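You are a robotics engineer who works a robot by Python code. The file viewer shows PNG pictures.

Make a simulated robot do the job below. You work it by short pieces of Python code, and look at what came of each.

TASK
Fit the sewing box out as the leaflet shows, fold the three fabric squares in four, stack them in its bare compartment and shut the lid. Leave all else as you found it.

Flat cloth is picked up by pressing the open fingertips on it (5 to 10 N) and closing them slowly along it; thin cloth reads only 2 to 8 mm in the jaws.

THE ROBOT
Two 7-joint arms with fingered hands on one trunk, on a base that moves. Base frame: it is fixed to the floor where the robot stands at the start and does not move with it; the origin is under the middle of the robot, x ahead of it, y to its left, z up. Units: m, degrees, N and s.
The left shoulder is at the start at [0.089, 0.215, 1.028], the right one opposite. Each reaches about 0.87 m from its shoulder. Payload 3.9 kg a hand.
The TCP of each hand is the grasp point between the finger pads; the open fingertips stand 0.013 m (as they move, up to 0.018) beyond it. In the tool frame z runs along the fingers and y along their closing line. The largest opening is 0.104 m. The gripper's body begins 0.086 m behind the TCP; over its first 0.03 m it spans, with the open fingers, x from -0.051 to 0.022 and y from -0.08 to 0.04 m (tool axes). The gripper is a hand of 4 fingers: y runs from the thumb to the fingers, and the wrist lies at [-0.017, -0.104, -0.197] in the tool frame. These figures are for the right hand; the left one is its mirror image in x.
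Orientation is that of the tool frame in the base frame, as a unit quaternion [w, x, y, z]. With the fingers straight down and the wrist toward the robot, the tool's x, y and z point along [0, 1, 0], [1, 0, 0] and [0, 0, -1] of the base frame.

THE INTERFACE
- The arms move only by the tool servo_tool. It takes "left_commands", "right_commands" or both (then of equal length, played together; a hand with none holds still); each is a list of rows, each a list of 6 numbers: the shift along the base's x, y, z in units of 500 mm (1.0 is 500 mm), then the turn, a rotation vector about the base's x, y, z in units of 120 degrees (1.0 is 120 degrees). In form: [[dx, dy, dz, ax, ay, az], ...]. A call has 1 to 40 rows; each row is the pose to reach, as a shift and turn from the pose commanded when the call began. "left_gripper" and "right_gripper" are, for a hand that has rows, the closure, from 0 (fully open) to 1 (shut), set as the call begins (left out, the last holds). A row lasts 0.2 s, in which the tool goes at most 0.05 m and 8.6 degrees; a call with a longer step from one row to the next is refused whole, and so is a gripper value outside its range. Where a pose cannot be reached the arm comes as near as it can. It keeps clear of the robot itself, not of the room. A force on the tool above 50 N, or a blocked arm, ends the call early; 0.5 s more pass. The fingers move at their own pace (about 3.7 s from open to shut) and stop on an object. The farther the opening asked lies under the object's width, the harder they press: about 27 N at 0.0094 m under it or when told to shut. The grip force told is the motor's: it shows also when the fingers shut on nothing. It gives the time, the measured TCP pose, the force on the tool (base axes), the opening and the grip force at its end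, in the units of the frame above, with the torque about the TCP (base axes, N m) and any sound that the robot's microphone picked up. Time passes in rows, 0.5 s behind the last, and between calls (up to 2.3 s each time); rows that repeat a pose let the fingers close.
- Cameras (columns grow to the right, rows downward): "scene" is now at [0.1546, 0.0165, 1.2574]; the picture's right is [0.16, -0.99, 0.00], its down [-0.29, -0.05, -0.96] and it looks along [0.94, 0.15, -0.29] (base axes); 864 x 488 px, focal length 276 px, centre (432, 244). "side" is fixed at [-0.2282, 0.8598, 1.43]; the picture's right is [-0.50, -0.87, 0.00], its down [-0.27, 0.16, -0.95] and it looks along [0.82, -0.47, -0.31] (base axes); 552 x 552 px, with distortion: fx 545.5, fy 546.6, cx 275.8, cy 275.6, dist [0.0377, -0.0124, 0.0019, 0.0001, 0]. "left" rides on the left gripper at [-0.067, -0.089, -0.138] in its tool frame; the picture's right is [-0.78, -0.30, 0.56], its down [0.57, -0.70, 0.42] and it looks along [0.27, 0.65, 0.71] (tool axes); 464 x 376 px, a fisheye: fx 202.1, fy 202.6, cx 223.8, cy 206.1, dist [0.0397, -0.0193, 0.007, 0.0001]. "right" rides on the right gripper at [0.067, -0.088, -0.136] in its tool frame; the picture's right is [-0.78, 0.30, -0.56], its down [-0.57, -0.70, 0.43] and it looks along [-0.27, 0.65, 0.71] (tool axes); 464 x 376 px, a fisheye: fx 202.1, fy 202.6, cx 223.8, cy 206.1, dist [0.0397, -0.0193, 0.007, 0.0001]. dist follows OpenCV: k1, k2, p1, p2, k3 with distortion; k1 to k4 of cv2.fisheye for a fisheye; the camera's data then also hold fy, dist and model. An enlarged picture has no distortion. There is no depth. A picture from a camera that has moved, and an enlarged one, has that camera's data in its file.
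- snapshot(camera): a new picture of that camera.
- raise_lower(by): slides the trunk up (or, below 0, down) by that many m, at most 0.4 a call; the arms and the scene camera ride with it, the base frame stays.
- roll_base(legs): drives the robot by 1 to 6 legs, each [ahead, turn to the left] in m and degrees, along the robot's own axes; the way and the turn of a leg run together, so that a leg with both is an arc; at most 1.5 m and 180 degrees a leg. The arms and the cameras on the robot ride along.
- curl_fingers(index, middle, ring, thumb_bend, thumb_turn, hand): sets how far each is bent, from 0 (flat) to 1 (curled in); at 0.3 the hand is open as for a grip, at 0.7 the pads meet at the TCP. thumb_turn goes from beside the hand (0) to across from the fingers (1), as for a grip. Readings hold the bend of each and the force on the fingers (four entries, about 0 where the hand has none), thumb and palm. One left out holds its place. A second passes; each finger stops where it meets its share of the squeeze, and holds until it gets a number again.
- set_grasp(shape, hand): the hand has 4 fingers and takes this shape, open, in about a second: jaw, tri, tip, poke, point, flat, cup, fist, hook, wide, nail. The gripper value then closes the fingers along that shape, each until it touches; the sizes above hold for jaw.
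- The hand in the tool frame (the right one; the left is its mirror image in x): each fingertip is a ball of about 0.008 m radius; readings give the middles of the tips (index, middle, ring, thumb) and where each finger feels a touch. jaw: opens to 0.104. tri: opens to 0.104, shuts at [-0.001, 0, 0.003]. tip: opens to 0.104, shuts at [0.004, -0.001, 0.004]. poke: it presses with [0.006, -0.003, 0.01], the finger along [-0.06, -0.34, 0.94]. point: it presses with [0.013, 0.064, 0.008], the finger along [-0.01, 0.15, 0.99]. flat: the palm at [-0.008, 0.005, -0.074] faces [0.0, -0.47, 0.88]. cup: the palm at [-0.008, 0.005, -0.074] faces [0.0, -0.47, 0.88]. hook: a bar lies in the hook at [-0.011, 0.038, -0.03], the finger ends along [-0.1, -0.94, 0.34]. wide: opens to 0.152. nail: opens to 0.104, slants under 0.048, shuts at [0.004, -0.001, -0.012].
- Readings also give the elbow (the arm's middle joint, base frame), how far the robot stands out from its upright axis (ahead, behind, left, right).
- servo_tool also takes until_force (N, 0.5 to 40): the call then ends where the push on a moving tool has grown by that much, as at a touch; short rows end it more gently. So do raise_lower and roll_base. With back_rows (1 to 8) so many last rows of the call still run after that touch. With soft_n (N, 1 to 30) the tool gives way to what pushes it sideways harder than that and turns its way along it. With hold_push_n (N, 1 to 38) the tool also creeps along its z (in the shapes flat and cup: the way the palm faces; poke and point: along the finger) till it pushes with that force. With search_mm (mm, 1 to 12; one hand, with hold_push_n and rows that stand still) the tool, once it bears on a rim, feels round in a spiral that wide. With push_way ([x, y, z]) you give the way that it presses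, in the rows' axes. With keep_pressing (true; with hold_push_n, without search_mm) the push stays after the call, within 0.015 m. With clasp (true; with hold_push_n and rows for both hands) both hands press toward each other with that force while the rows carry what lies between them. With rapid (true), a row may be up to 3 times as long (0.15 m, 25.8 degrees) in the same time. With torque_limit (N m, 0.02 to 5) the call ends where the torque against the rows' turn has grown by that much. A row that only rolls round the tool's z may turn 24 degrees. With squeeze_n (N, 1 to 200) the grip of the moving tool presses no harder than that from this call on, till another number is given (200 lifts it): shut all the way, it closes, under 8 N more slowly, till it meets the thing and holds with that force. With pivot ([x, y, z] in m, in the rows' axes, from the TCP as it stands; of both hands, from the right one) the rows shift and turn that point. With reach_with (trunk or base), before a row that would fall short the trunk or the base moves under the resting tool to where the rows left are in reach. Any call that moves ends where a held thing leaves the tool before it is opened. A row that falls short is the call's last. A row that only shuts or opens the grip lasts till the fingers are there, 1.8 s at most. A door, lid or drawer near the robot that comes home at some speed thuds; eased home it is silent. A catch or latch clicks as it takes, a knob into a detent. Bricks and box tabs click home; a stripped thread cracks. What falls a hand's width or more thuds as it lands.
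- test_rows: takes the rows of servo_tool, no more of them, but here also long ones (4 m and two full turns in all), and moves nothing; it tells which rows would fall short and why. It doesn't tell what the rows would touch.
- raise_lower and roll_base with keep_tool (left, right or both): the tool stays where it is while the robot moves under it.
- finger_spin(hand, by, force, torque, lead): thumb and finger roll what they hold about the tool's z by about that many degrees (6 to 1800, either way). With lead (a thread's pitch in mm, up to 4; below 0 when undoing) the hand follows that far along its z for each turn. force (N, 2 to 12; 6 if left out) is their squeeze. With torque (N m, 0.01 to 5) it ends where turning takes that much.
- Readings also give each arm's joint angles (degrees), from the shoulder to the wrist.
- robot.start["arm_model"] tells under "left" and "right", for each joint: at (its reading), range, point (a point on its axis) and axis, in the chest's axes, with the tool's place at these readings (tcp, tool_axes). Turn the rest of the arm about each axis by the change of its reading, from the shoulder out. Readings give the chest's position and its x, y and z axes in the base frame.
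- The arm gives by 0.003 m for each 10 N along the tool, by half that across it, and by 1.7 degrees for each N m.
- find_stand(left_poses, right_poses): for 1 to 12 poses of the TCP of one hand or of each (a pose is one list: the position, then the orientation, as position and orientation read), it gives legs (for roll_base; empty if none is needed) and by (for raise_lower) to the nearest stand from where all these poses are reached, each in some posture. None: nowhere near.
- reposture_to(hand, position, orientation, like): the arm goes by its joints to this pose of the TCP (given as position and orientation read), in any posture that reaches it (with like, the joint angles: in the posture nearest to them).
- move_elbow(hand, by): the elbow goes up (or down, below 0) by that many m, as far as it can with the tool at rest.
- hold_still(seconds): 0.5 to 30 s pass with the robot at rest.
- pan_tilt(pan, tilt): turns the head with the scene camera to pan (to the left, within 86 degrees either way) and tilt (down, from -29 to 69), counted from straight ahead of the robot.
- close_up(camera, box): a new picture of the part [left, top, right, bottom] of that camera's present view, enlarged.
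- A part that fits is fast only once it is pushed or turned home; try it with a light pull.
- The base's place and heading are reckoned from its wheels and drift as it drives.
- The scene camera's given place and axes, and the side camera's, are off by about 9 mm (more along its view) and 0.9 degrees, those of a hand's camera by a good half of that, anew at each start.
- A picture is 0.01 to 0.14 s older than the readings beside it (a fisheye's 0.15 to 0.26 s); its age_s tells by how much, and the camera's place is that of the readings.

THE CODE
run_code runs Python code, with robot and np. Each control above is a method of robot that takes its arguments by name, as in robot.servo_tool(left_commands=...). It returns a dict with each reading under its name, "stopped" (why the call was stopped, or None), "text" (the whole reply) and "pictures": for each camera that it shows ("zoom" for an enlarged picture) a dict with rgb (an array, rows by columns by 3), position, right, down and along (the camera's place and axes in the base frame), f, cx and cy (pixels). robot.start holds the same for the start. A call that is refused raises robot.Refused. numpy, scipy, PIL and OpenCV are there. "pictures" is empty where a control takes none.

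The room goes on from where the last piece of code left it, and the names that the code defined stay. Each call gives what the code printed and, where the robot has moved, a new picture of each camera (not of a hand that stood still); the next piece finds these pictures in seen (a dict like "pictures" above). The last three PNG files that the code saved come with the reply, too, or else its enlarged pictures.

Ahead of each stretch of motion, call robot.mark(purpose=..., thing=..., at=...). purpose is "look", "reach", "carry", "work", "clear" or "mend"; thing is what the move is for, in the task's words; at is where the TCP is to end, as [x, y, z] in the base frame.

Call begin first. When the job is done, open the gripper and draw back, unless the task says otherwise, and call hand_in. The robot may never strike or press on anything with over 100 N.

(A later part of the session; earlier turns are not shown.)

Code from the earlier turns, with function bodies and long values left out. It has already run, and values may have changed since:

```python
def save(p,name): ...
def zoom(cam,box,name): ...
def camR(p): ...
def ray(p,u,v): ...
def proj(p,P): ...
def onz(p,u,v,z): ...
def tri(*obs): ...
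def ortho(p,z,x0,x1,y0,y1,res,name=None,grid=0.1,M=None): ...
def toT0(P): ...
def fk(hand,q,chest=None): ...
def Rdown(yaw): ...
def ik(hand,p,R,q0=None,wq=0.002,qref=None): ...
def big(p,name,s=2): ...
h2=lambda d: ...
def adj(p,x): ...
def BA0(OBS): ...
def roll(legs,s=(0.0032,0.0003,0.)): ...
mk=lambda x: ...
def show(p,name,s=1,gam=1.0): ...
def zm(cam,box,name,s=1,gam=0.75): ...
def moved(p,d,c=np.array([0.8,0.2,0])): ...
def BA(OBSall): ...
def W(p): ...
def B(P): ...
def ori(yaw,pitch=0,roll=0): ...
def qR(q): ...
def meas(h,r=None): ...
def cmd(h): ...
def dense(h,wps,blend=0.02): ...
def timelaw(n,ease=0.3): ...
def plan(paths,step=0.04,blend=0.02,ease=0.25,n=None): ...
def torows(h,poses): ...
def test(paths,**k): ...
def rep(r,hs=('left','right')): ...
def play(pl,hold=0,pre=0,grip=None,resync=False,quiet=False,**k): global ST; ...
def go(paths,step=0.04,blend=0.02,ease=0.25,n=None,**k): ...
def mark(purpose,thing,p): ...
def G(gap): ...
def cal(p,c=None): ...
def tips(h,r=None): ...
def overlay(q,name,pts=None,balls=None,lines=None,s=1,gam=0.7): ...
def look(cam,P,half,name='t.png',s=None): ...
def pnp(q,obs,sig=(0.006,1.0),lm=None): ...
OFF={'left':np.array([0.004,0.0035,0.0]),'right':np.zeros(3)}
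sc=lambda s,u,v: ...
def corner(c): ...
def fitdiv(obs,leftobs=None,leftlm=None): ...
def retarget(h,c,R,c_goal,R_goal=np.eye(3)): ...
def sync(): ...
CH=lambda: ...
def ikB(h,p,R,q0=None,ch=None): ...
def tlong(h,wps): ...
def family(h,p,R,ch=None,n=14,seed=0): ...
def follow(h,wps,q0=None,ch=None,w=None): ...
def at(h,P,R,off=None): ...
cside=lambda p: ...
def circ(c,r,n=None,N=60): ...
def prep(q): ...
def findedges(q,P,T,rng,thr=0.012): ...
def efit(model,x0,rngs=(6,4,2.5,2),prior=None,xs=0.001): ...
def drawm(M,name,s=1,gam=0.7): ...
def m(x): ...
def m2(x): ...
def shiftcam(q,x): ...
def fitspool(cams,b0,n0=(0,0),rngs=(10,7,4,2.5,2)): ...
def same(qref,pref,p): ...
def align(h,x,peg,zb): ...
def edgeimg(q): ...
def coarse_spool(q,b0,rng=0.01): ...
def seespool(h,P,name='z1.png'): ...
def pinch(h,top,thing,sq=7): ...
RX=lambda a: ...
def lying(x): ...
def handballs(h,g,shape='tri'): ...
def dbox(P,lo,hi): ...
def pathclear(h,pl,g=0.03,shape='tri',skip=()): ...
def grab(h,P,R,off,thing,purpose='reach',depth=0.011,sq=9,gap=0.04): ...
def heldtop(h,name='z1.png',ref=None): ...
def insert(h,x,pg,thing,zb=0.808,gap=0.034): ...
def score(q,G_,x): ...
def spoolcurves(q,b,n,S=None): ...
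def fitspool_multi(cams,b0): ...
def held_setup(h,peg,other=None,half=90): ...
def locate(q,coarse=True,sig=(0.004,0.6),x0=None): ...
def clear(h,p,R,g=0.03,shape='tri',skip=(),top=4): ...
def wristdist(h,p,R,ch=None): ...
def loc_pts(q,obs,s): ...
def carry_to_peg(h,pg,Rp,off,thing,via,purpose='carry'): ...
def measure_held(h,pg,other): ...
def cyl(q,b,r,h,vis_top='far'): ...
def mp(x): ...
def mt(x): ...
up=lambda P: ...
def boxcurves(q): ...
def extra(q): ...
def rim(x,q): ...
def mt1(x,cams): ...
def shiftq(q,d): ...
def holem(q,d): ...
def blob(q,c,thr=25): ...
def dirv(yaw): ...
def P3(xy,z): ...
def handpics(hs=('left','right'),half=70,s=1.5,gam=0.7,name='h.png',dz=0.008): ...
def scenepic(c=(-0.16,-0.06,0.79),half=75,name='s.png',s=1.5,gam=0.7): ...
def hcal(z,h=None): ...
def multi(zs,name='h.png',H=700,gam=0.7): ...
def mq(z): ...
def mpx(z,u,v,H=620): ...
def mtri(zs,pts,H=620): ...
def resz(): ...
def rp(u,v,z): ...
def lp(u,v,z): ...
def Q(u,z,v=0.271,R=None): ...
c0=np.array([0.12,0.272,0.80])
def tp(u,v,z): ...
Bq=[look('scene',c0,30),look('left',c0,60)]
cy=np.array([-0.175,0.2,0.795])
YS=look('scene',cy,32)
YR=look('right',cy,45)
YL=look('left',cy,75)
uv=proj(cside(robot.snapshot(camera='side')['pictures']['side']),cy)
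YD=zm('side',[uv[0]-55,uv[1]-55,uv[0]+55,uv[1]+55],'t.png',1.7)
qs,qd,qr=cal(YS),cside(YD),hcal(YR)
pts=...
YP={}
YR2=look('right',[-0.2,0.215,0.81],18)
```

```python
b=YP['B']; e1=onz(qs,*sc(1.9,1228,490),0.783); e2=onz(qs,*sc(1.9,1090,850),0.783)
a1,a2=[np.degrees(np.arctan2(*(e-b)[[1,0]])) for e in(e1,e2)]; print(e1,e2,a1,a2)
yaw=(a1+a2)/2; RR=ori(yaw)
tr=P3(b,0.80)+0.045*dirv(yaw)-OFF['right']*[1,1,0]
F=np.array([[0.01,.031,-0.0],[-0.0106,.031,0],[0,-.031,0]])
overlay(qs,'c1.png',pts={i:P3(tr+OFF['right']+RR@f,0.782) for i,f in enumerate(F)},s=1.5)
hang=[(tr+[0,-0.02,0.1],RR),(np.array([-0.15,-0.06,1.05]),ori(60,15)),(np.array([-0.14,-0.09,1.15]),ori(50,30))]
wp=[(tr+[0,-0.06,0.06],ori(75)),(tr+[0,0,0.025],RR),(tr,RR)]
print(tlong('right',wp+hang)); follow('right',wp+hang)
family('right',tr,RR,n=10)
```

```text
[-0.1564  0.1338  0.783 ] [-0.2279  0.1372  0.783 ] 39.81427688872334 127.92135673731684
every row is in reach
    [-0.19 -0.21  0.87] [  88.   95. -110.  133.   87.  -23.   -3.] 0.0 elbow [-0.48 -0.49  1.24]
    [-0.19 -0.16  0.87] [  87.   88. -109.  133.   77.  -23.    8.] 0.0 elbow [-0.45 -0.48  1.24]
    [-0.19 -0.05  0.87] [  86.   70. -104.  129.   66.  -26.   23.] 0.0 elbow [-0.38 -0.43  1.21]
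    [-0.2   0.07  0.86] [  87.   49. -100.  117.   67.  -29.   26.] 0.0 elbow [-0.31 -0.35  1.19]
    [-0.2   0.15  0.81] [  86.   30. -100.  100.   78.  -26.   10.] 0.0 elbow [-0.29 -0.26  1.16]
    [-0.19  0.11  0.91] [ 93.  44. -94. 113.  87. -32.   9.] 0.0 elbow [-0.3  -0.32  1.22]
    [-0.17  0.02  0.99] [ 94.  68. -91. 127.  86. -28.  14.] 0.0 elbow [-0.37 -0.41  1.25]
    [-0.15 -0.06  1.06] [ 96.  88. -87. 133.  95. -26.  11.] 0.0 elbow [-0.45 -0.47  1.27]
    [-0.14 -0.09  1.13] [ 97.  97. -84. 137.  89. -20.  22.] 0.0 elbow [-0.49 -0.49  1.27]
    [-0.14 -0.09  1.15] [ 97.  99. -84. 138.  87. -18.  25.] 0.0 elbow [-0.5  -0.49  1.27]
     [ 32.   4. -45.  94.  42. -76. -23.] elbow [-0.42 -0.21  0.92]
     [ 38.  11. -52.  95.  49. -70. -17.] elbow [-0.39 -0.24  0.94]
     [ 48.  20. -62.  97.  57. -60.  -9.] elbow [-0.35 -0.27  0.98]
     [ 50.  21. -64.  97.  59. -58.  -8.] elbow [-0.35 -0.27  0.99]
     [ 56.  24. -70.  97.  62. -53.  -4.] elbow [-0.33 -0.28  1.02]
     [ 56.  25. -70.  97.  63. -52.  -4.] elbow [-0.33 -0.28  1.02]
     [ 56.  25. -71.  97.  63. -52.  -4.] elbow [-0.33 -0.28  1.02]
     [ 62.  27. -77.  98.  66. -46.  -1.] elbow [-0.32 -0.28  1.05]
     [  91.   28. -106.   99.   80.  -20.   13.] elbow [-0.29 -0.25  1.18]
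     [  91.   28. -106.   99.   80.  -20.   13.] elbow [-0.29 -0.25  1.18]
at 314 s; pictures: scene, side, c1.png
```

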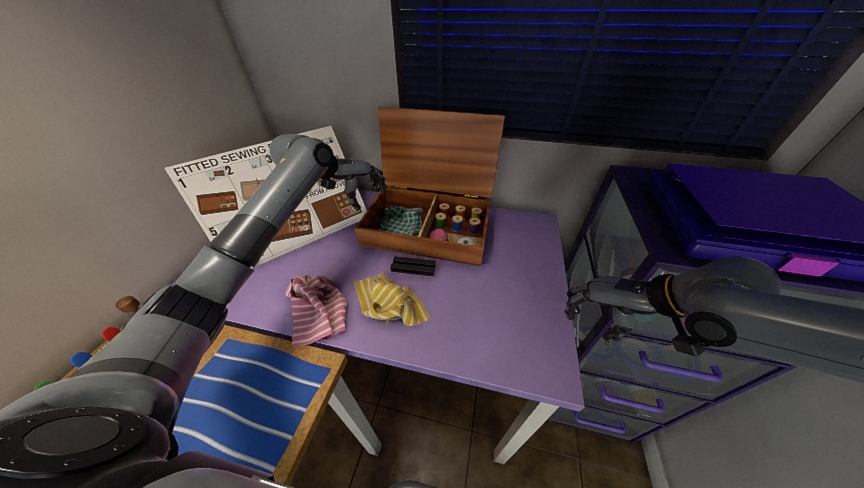

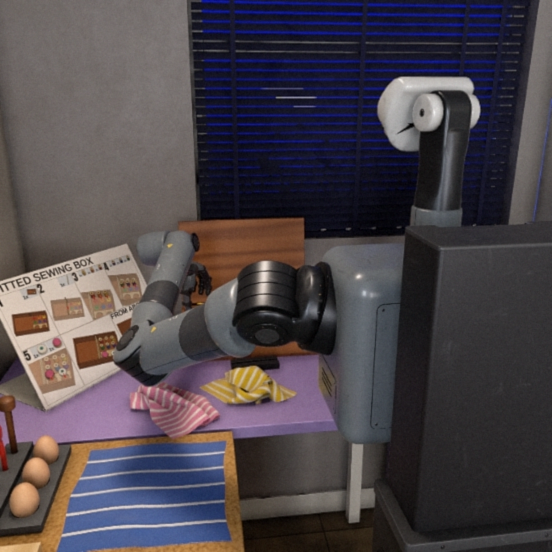

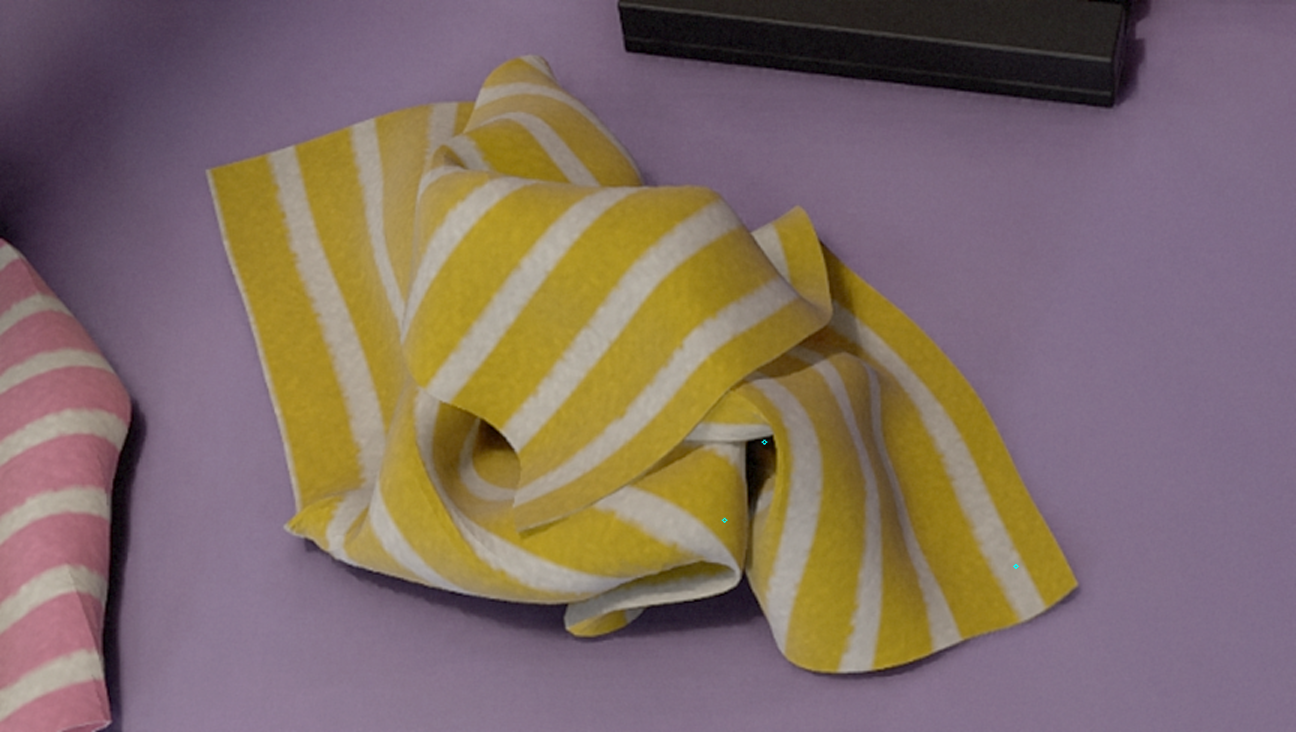

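```python
a=P3(YP['A'],0.781); eD=onz(qs,*sc(1.9,340,490),0.782); eC=onz(qs,*sc(1.9,460,155),0.783)
aD,aC=[np.degrees(np.arctan2(*(e-a)[[1,0]])) for e in(eD,eC)]; print(eD,eC,aD,aC)
yaw=-137; g=0.038; RL=ori(yaw,-0.5)
thumb=a+0.0125*dirv(aD)+0.012*dirv(aC); ctr=thumb+(g/2+0.008)*dirv(yaw)
tl=P3(ctr,0.80)-OFF['left']*[1,1,0]
F=np.array([[-0.01,g/2+.008,0],[0.0106,g/2+.008,0],[0,-g/2-.008,0]])
overlay(qs,'c1.png',pts={i:P3(ctr+RL@f,0.782) for i,f in enumerate(F)},s=1.5)
wp=[(np.array([-0.08,0.31,0.92]),ori(-80,3)),(tl+[0.005,0.005,0.05],RL),(tl,RL)]
hang=[(tl+[0,-0.02,0.1],ori(-125)),(np.array([-0.17,0.15,1.04]),ori(-95,10)),(np.array([-0.16,0.04,1.14]),ori(-85,20))]
print(tlong('left',wp+hang)); follow('left',wp+hang); pathclear('left',plan({'left':wp+hang})['left'],0.05)
```

```text
[-0.1908  0.2838  0.782 ] [-0.1169  0.2929  0.783 ] -143.47846720882828 -56.466118545796625
every row is in reach
    [0.03 0.32 0.94] [ 35.  47. -11.  85.  67. -65. -18.] 0.0 elbow [-0.43  0.4   1.02]
    [0.01 0.32 0.94] [ 35.  48. -10.  85.  72. -68. -25.] 0.0 elbow [-0.43  0.41  1.02]
    [-0.02  0.32  0.93] [ 35.  49.  -8.  84.  82. -77. -40.] 0.0 elbow [-0.43  0.41  1.02]
    [-0.06  0.31  0.92] [ 36.  51.  -9.  83.  90. -90. -55.] 0.0 elbow [-0.43  0.42  1.03]
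    [-0.1  0.3  0.9] [  37.   50.  -12.   81.   94. -100.  -71.] 0.0 elbow [-0.42  0.41  1.03]
    [-0.13  0.3   0.88] [  38.   49.  -17.   81.   95. -109.  -87.] 0.0 elbow [-0.42  0.41  1.03]
    [-0.16  0.29  0.85] [  38.   50.  -26.   84.   97. -113. -102.] 0.0 elbow [-0.42  0.41  1.03]
    [-0.16  0.27  0.86] [  36.   51.  -24.   89.   98. -110.  -94.] 0.0 elbow [-0.43  0.41  1.03]
    [-0.17  0.21  0.96] [  37.   53.  -15.  100.  108. -104.  -66.] 0.0 elbow [-0.43  0.42  1.04]
    [-0.17  0.14  1.05] [ 41.  53. -10. 110. 109. -92. -39.] 0.0 elbow [-0.42  0.42  1.05]
    [-0.16  0.07  1.11] [ 48.  49. -12. 112. 107. -85. -26.] 0.0 elbow [-0.39  0.4   1.06]
    [-0.16  0.04  1.14] [ 51.  47. -13. 113. 104. -82. -20.] 0.0 elbow [-0.37  0.39  1.07]
    [-0.16  0.04  1.14] [ 52.  46. -14. 113. 104. -81. -19.] 0.0 elbow [-0.37  0.38  1.07]
{'table': (29, 0, 20), 'front': (72, 0, 1), 'lwall': (75, 0, 3), 'holder': (81, 20, 20), 'div': (120, 17, 9), 'wood': (120, 14, 20)}
at 314 s; pictures: scene, side, c1.png
```

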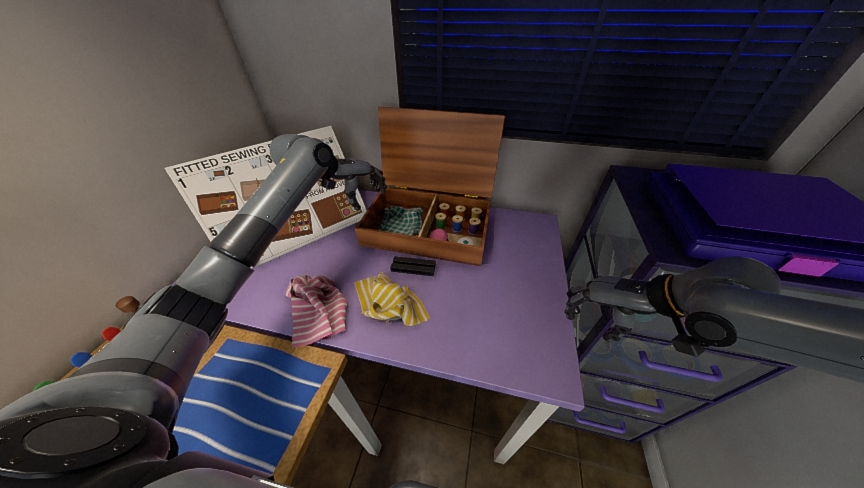

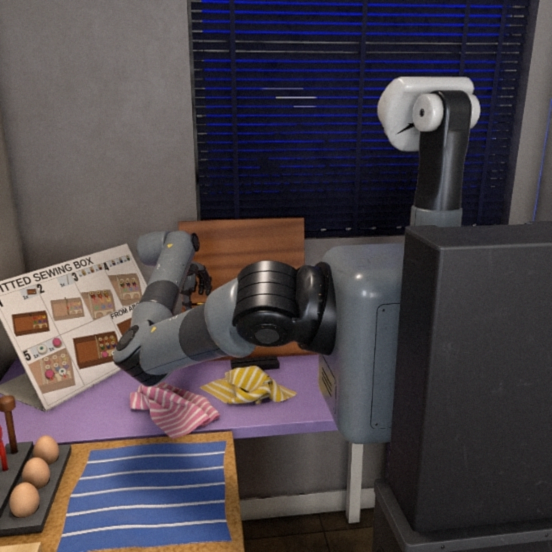

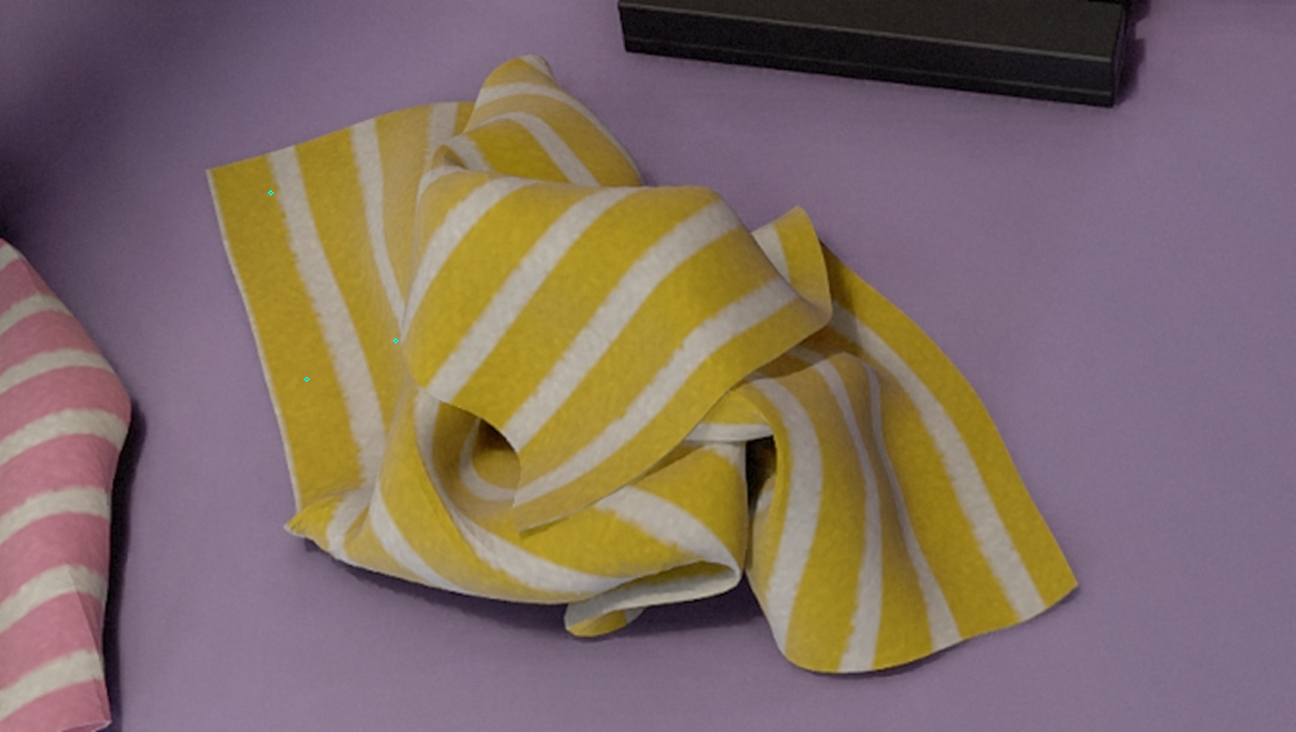

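```python
mark('reach','yellow fabric square',tl)
ST=robot.set_grasp(shape='tri',hand='left')
r=go({'left':[wp[0],wp[1],(tl+[0,0,0.012],RL)]},step=0.04,blend=0.03,grip={'left':G(g)})
z=look('left',a+[-0.02,-0.02,0],70); q=hcal(z)
T=tips('left'); overlay(q,'c1.png',pts={i:P3(t,0.782) for i,t in enumerate(T) if i!=2},s=2)
z2=look('scene',a+[-0.02,-0.02,0.02],30); overlay(cal(z2),'c2.png',balls=T+OFF['left'],s=1.5)
```

```text
t 319.2 stopped None chest [-0.6693 -0.011   1.1527]
  left p [-0.1634  0.2838  0.8117] yaw -136.7 z [ 0.003  0.005 -1.   ] off [-0.1  0.2 -0.3] F [-0.2 -0.5  0. ] gap 0.0381 grip 0.1 ff [0.0, 0.1, 0.0, 0.0, 0.0, 0.0] 
    q [42.8, 56.7, -41.8, 83.5, 104.0, -101.8, -106.8] elbow [-0.42  0.42  1.06]
  >> left joints allow a turn about the tool's z of: [80.0, -210.0]
at 319 s; pictures: scene, left, side, c1.png, c2.png
```

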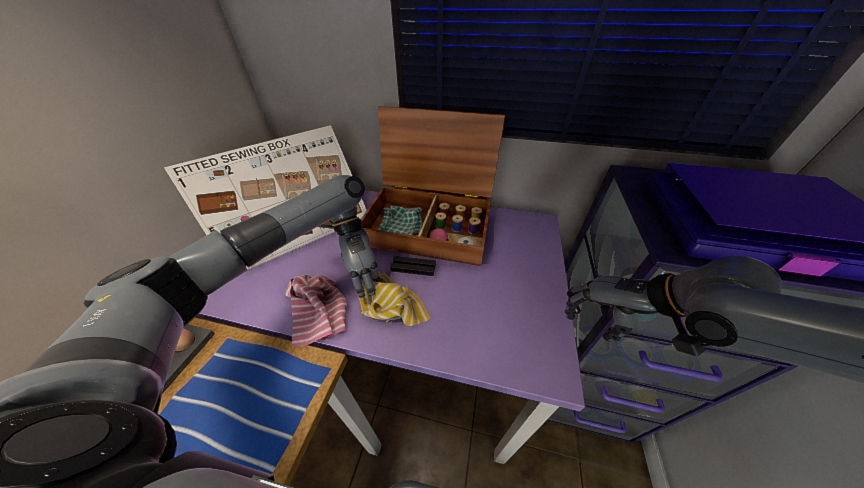

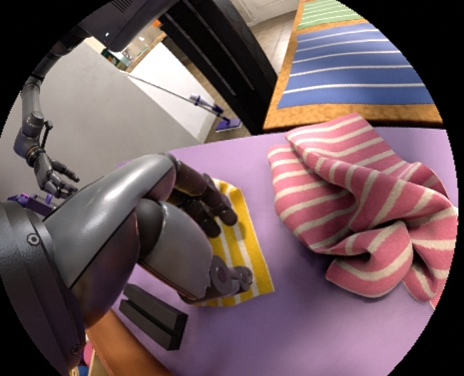

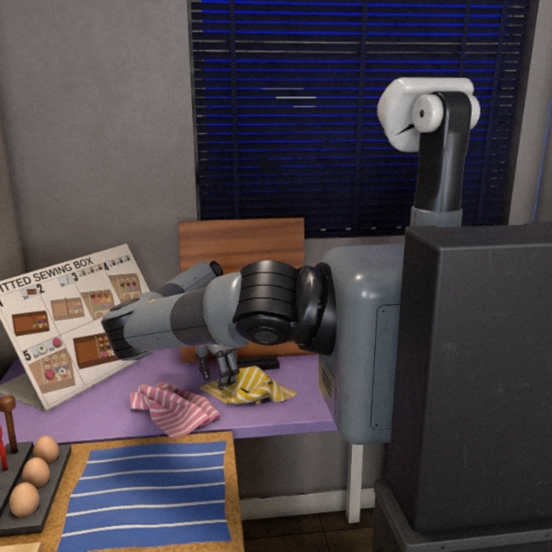

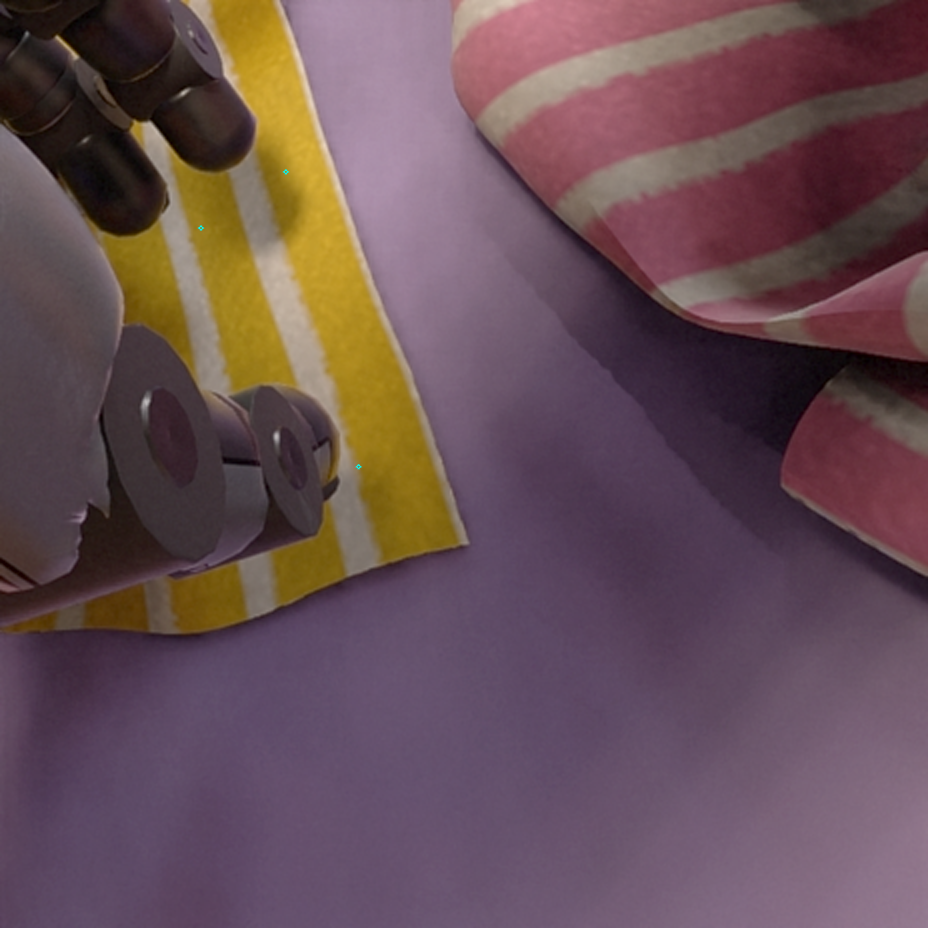

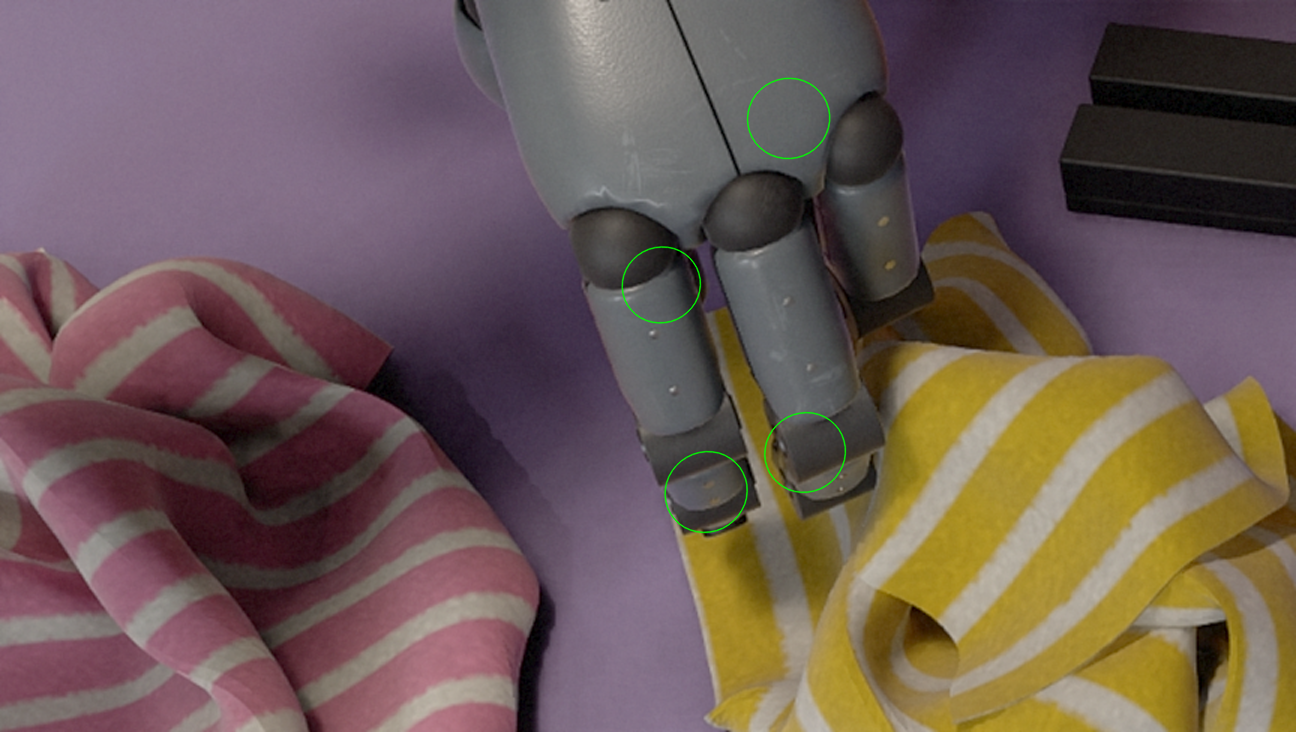

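```python
PKL=look('left',[-0.2,0.40,0.80],105); PKLq=hcal(PKL); show(PKL,'c1.png',2,0.7)
def press(h,n=7,z0=0.7955,zs=(0.805,0.799)):
    p,R=cmd(h); return play({h:[(P3(p,z),R) for z in zs if z<p[2]]+[(P3(p,z0),R)]*5},hold_push_n=n,quiet=True)
def shut(h,g,move=0.0,n=7,sq=18):
    p,R=cmd(h); k=int(np.ceil(g/0.0056)); f=np.r_[np.arange(1,k+1)/k,1,1]; y=R[:,1]*[1,1,0]
    return play({h:[(p+move*a*y,R) for a in f]},grip={h:1},hold_push_n=n,squeeze_n=sq)
mark('work','yellow fabric square',tl)
r=press('left'); print(meas('left')[0],r['left_ft_force'],r['left_finger forces'])
r=shut('left',g,0.010); print(ST['left_fingertips']); handpics(('left',),s=2)
```

```text
[-0.1633  0.2834  0.7939] [0.1, -0.1, 7.2] [0.0, 0.1, 0.1, 0.0, 0.0, 0.1]
t 323.2 stopped None chest [-0.6703 -0.0116  1.1527]
  left p [-0.1706  0.2766  0.7939] yaw -136.7 z [ 0.006  0.007 -1.   ] off [ 0.  -0.2 -1.6] F [-1.4 -0.8  8.1] gap 0.0 grip 17.9 ff [0.0, 0.1, 0.0, 0.0, 0.6, 0.0] 
    q [40.9, 55.9, -42.2, 84.6, 102.6, -99.9, -106.8] elbow [-0.42  0.42  1.05]
  >> left_mean force: [-1.4, -0.71, 7.98]
  >> left_touch: [-, -, -, [-0.0029, -0.0172, 0.0145]]
  >> right_mean force: [-0.29, 0.25, 0.31]
  >> left joints allow a turn about the tool's z of: [90.0, -210.0]
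[[-0.0072, 0.0038, 0.0042], [0.0113, 0.0024, 0.0041], [0.03, -0.0067, -0.0535], [0.0011, -0.013, 0.0044]]
at 323 s; pictures: scene, left, side, c1.png, h.png
```

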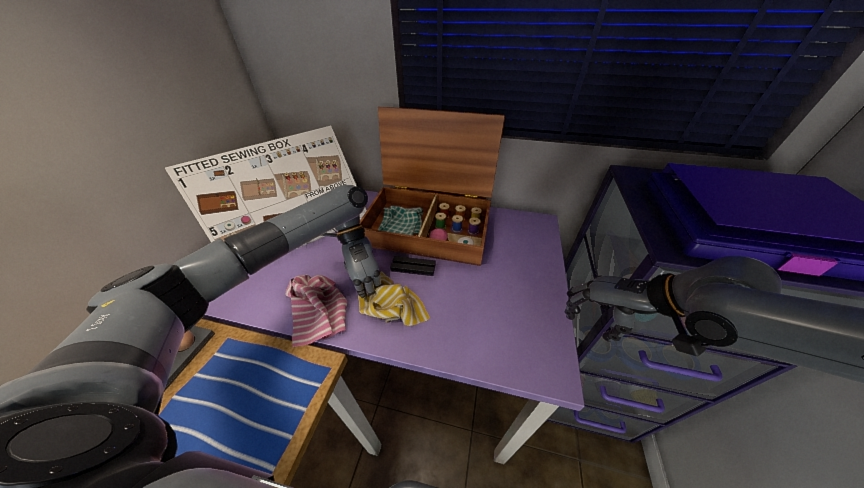

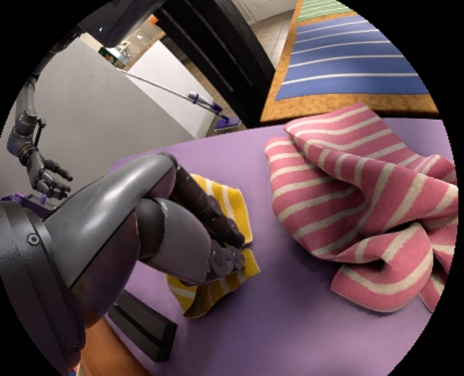

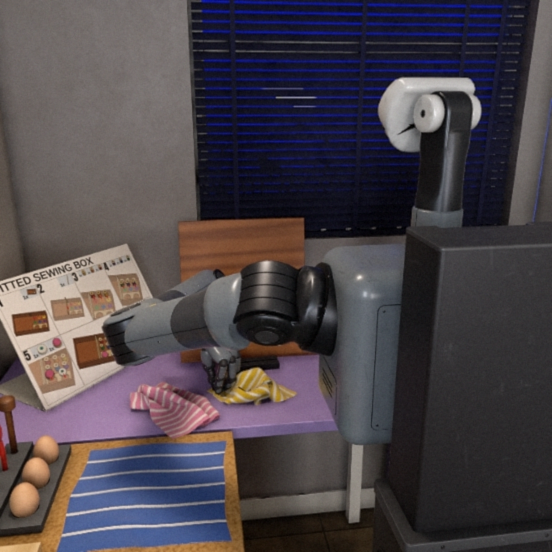

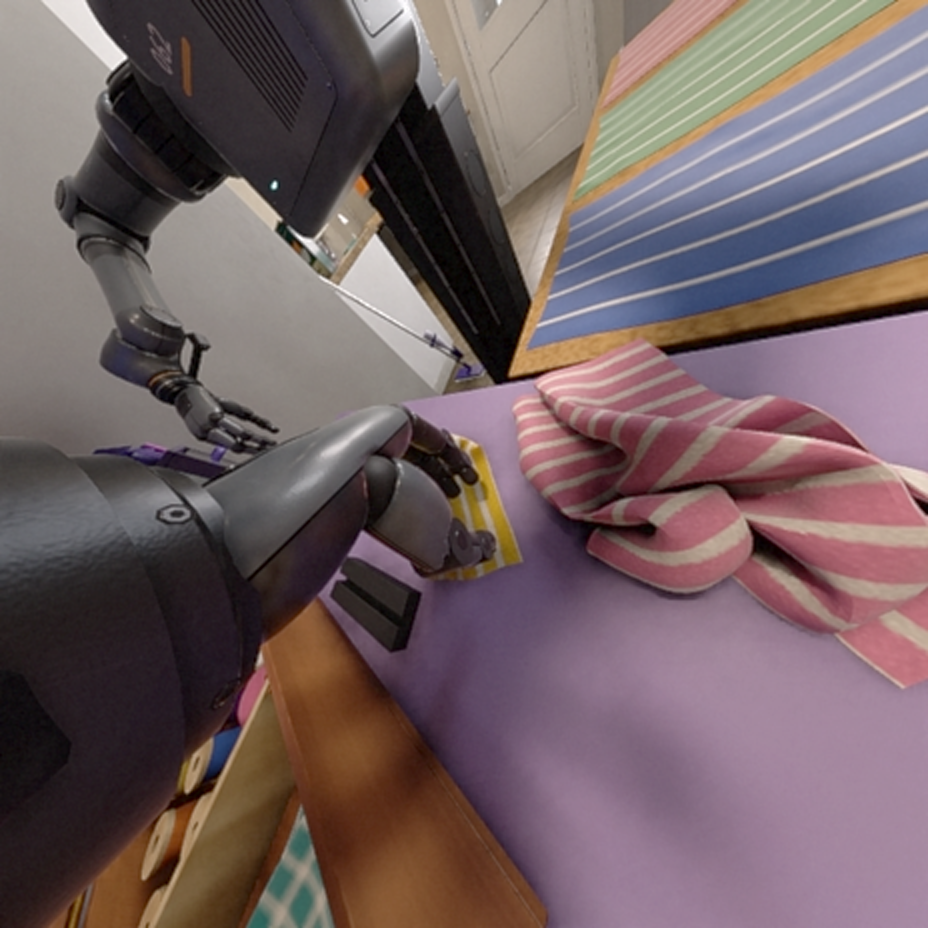

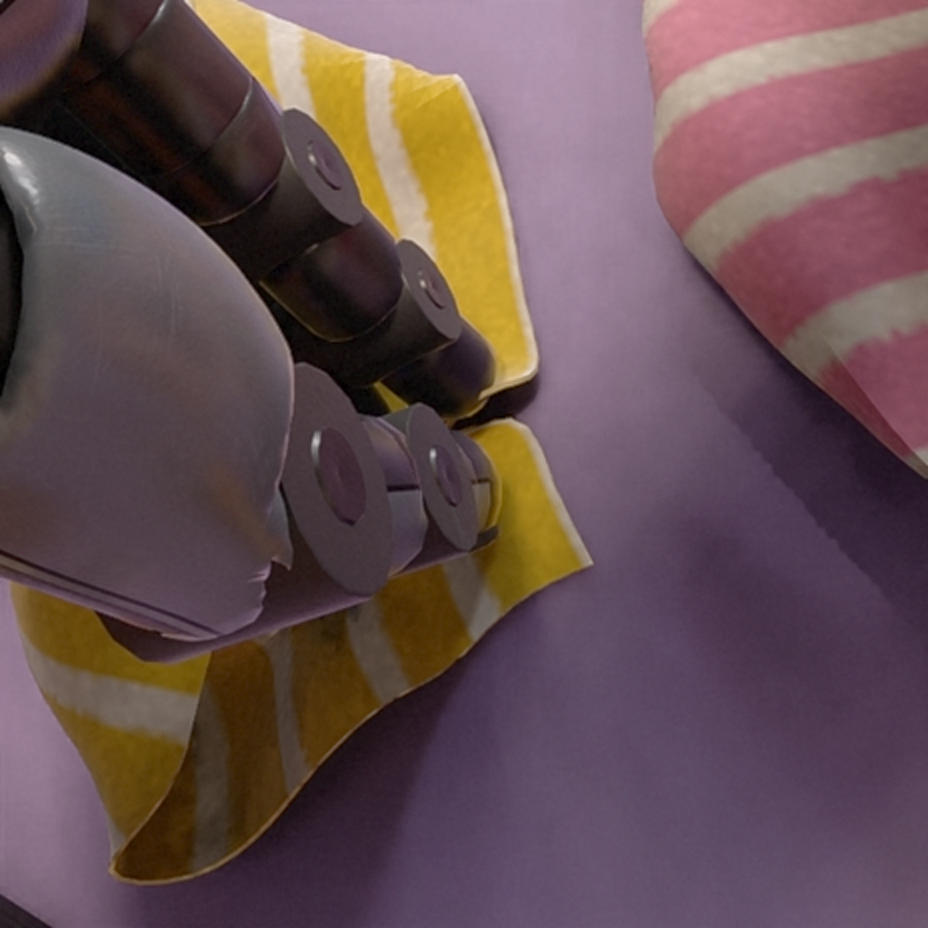

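```python
p,RL=cmd('left')
mark('work','yellow fabric square',[-0.17,0.06,1.15])
r=go({'left':[(p+[0,-0.005,0.05],RL),(p+[0,-0.03,0.12],ori(-128))]},step=0.025,quiet=True); resz()
print(r['left_grasp_force'])
if r['left_grasp_force']>10:
    r=go({'left':[(np.array([-0.175,0.2,1.06]),ori(-105,6)),(np.array([-0.17,0.12,1.14]),ori(-92,12)),(np.array([-0.17,0.06,1.15]),ori(-88,15))]},step=0.035,blend=0.04)
c0=np.array([-0.17,0.06,0.97])
Bq=[look('scene',c0,95),look('right',c0,120)]; multi(Bq,'c2.png',900,0.65)
```

```text
17.8
t 328.4 stopped None chest [-0.6694 -0.011   1.1557]
  left p [-0.1703  0.0592  1.1497] yaw -87.9 z [ 0.009 -0.26  -0.966] off [-0.3 -0.8 -0.3] F [-0.2 -0.3 -0.3] gap 0.0 grip 17.8 ff [0.0, 0.0, 0.0, 0.0, 0.1, 0.1] 
    q [62.2, 63.0, -26.7, 111.1, 120.1, -74.5, -25.7] elbow [-0.39  0.43  1.15]
  >> left joints allow a turn about the tool's z of: [140.0, -220.0]
at 331 s; pictures: scene, left, side, c2.png
```

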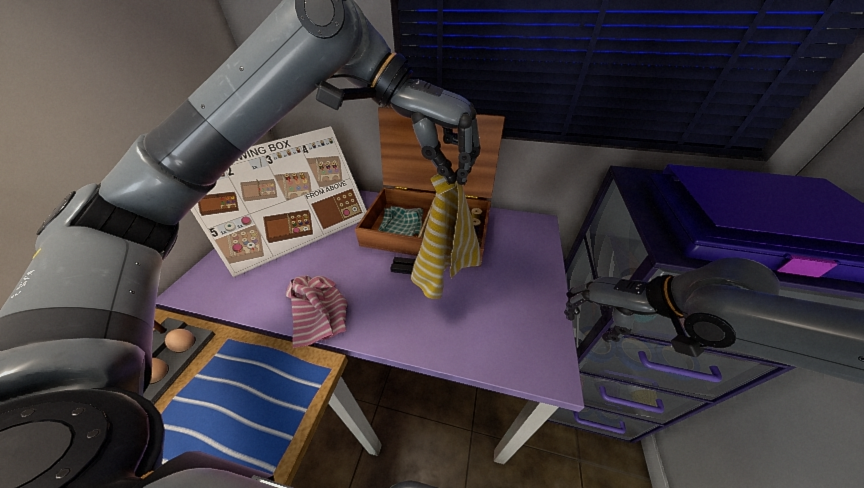

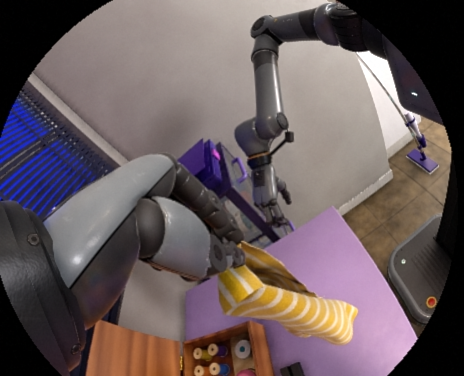

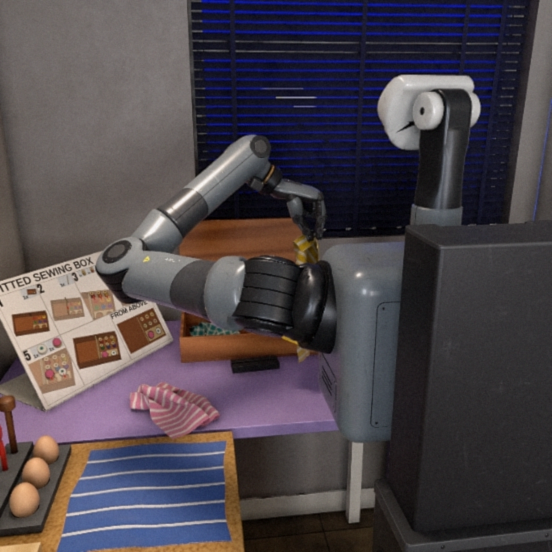

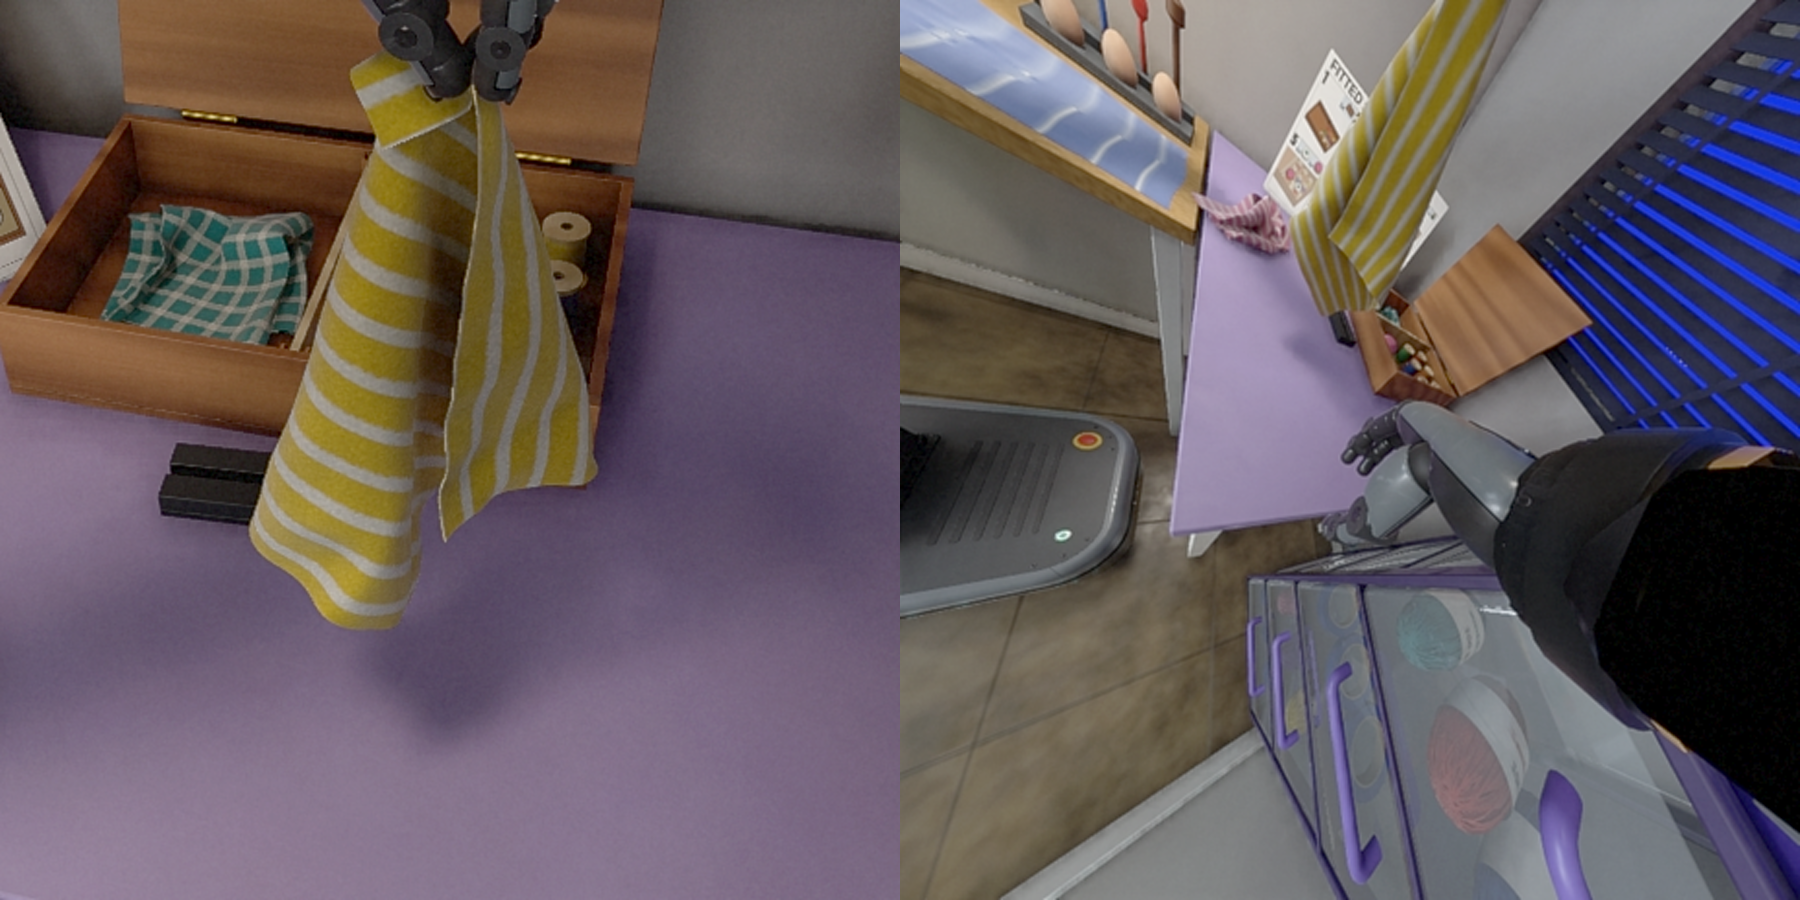

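```python
D,e=mtri(Bq,[(445,540),(1332,238)],900); print(D,e)
Bq=[look('scene',D+[0.01,0,0.02],36),look('right',D+[0.01,0,0.02],45),look('left',D+[0.01,0,0.02],50)]; multi(Bq,'c2.png',620,0.65)
multi(Bq[:2],'c1.png',900,0.65)
```

```text
[-0.1904  0.057   0.9391] [1.2 1.2]
at 333 s; pictures: c2.png, c1.png
```

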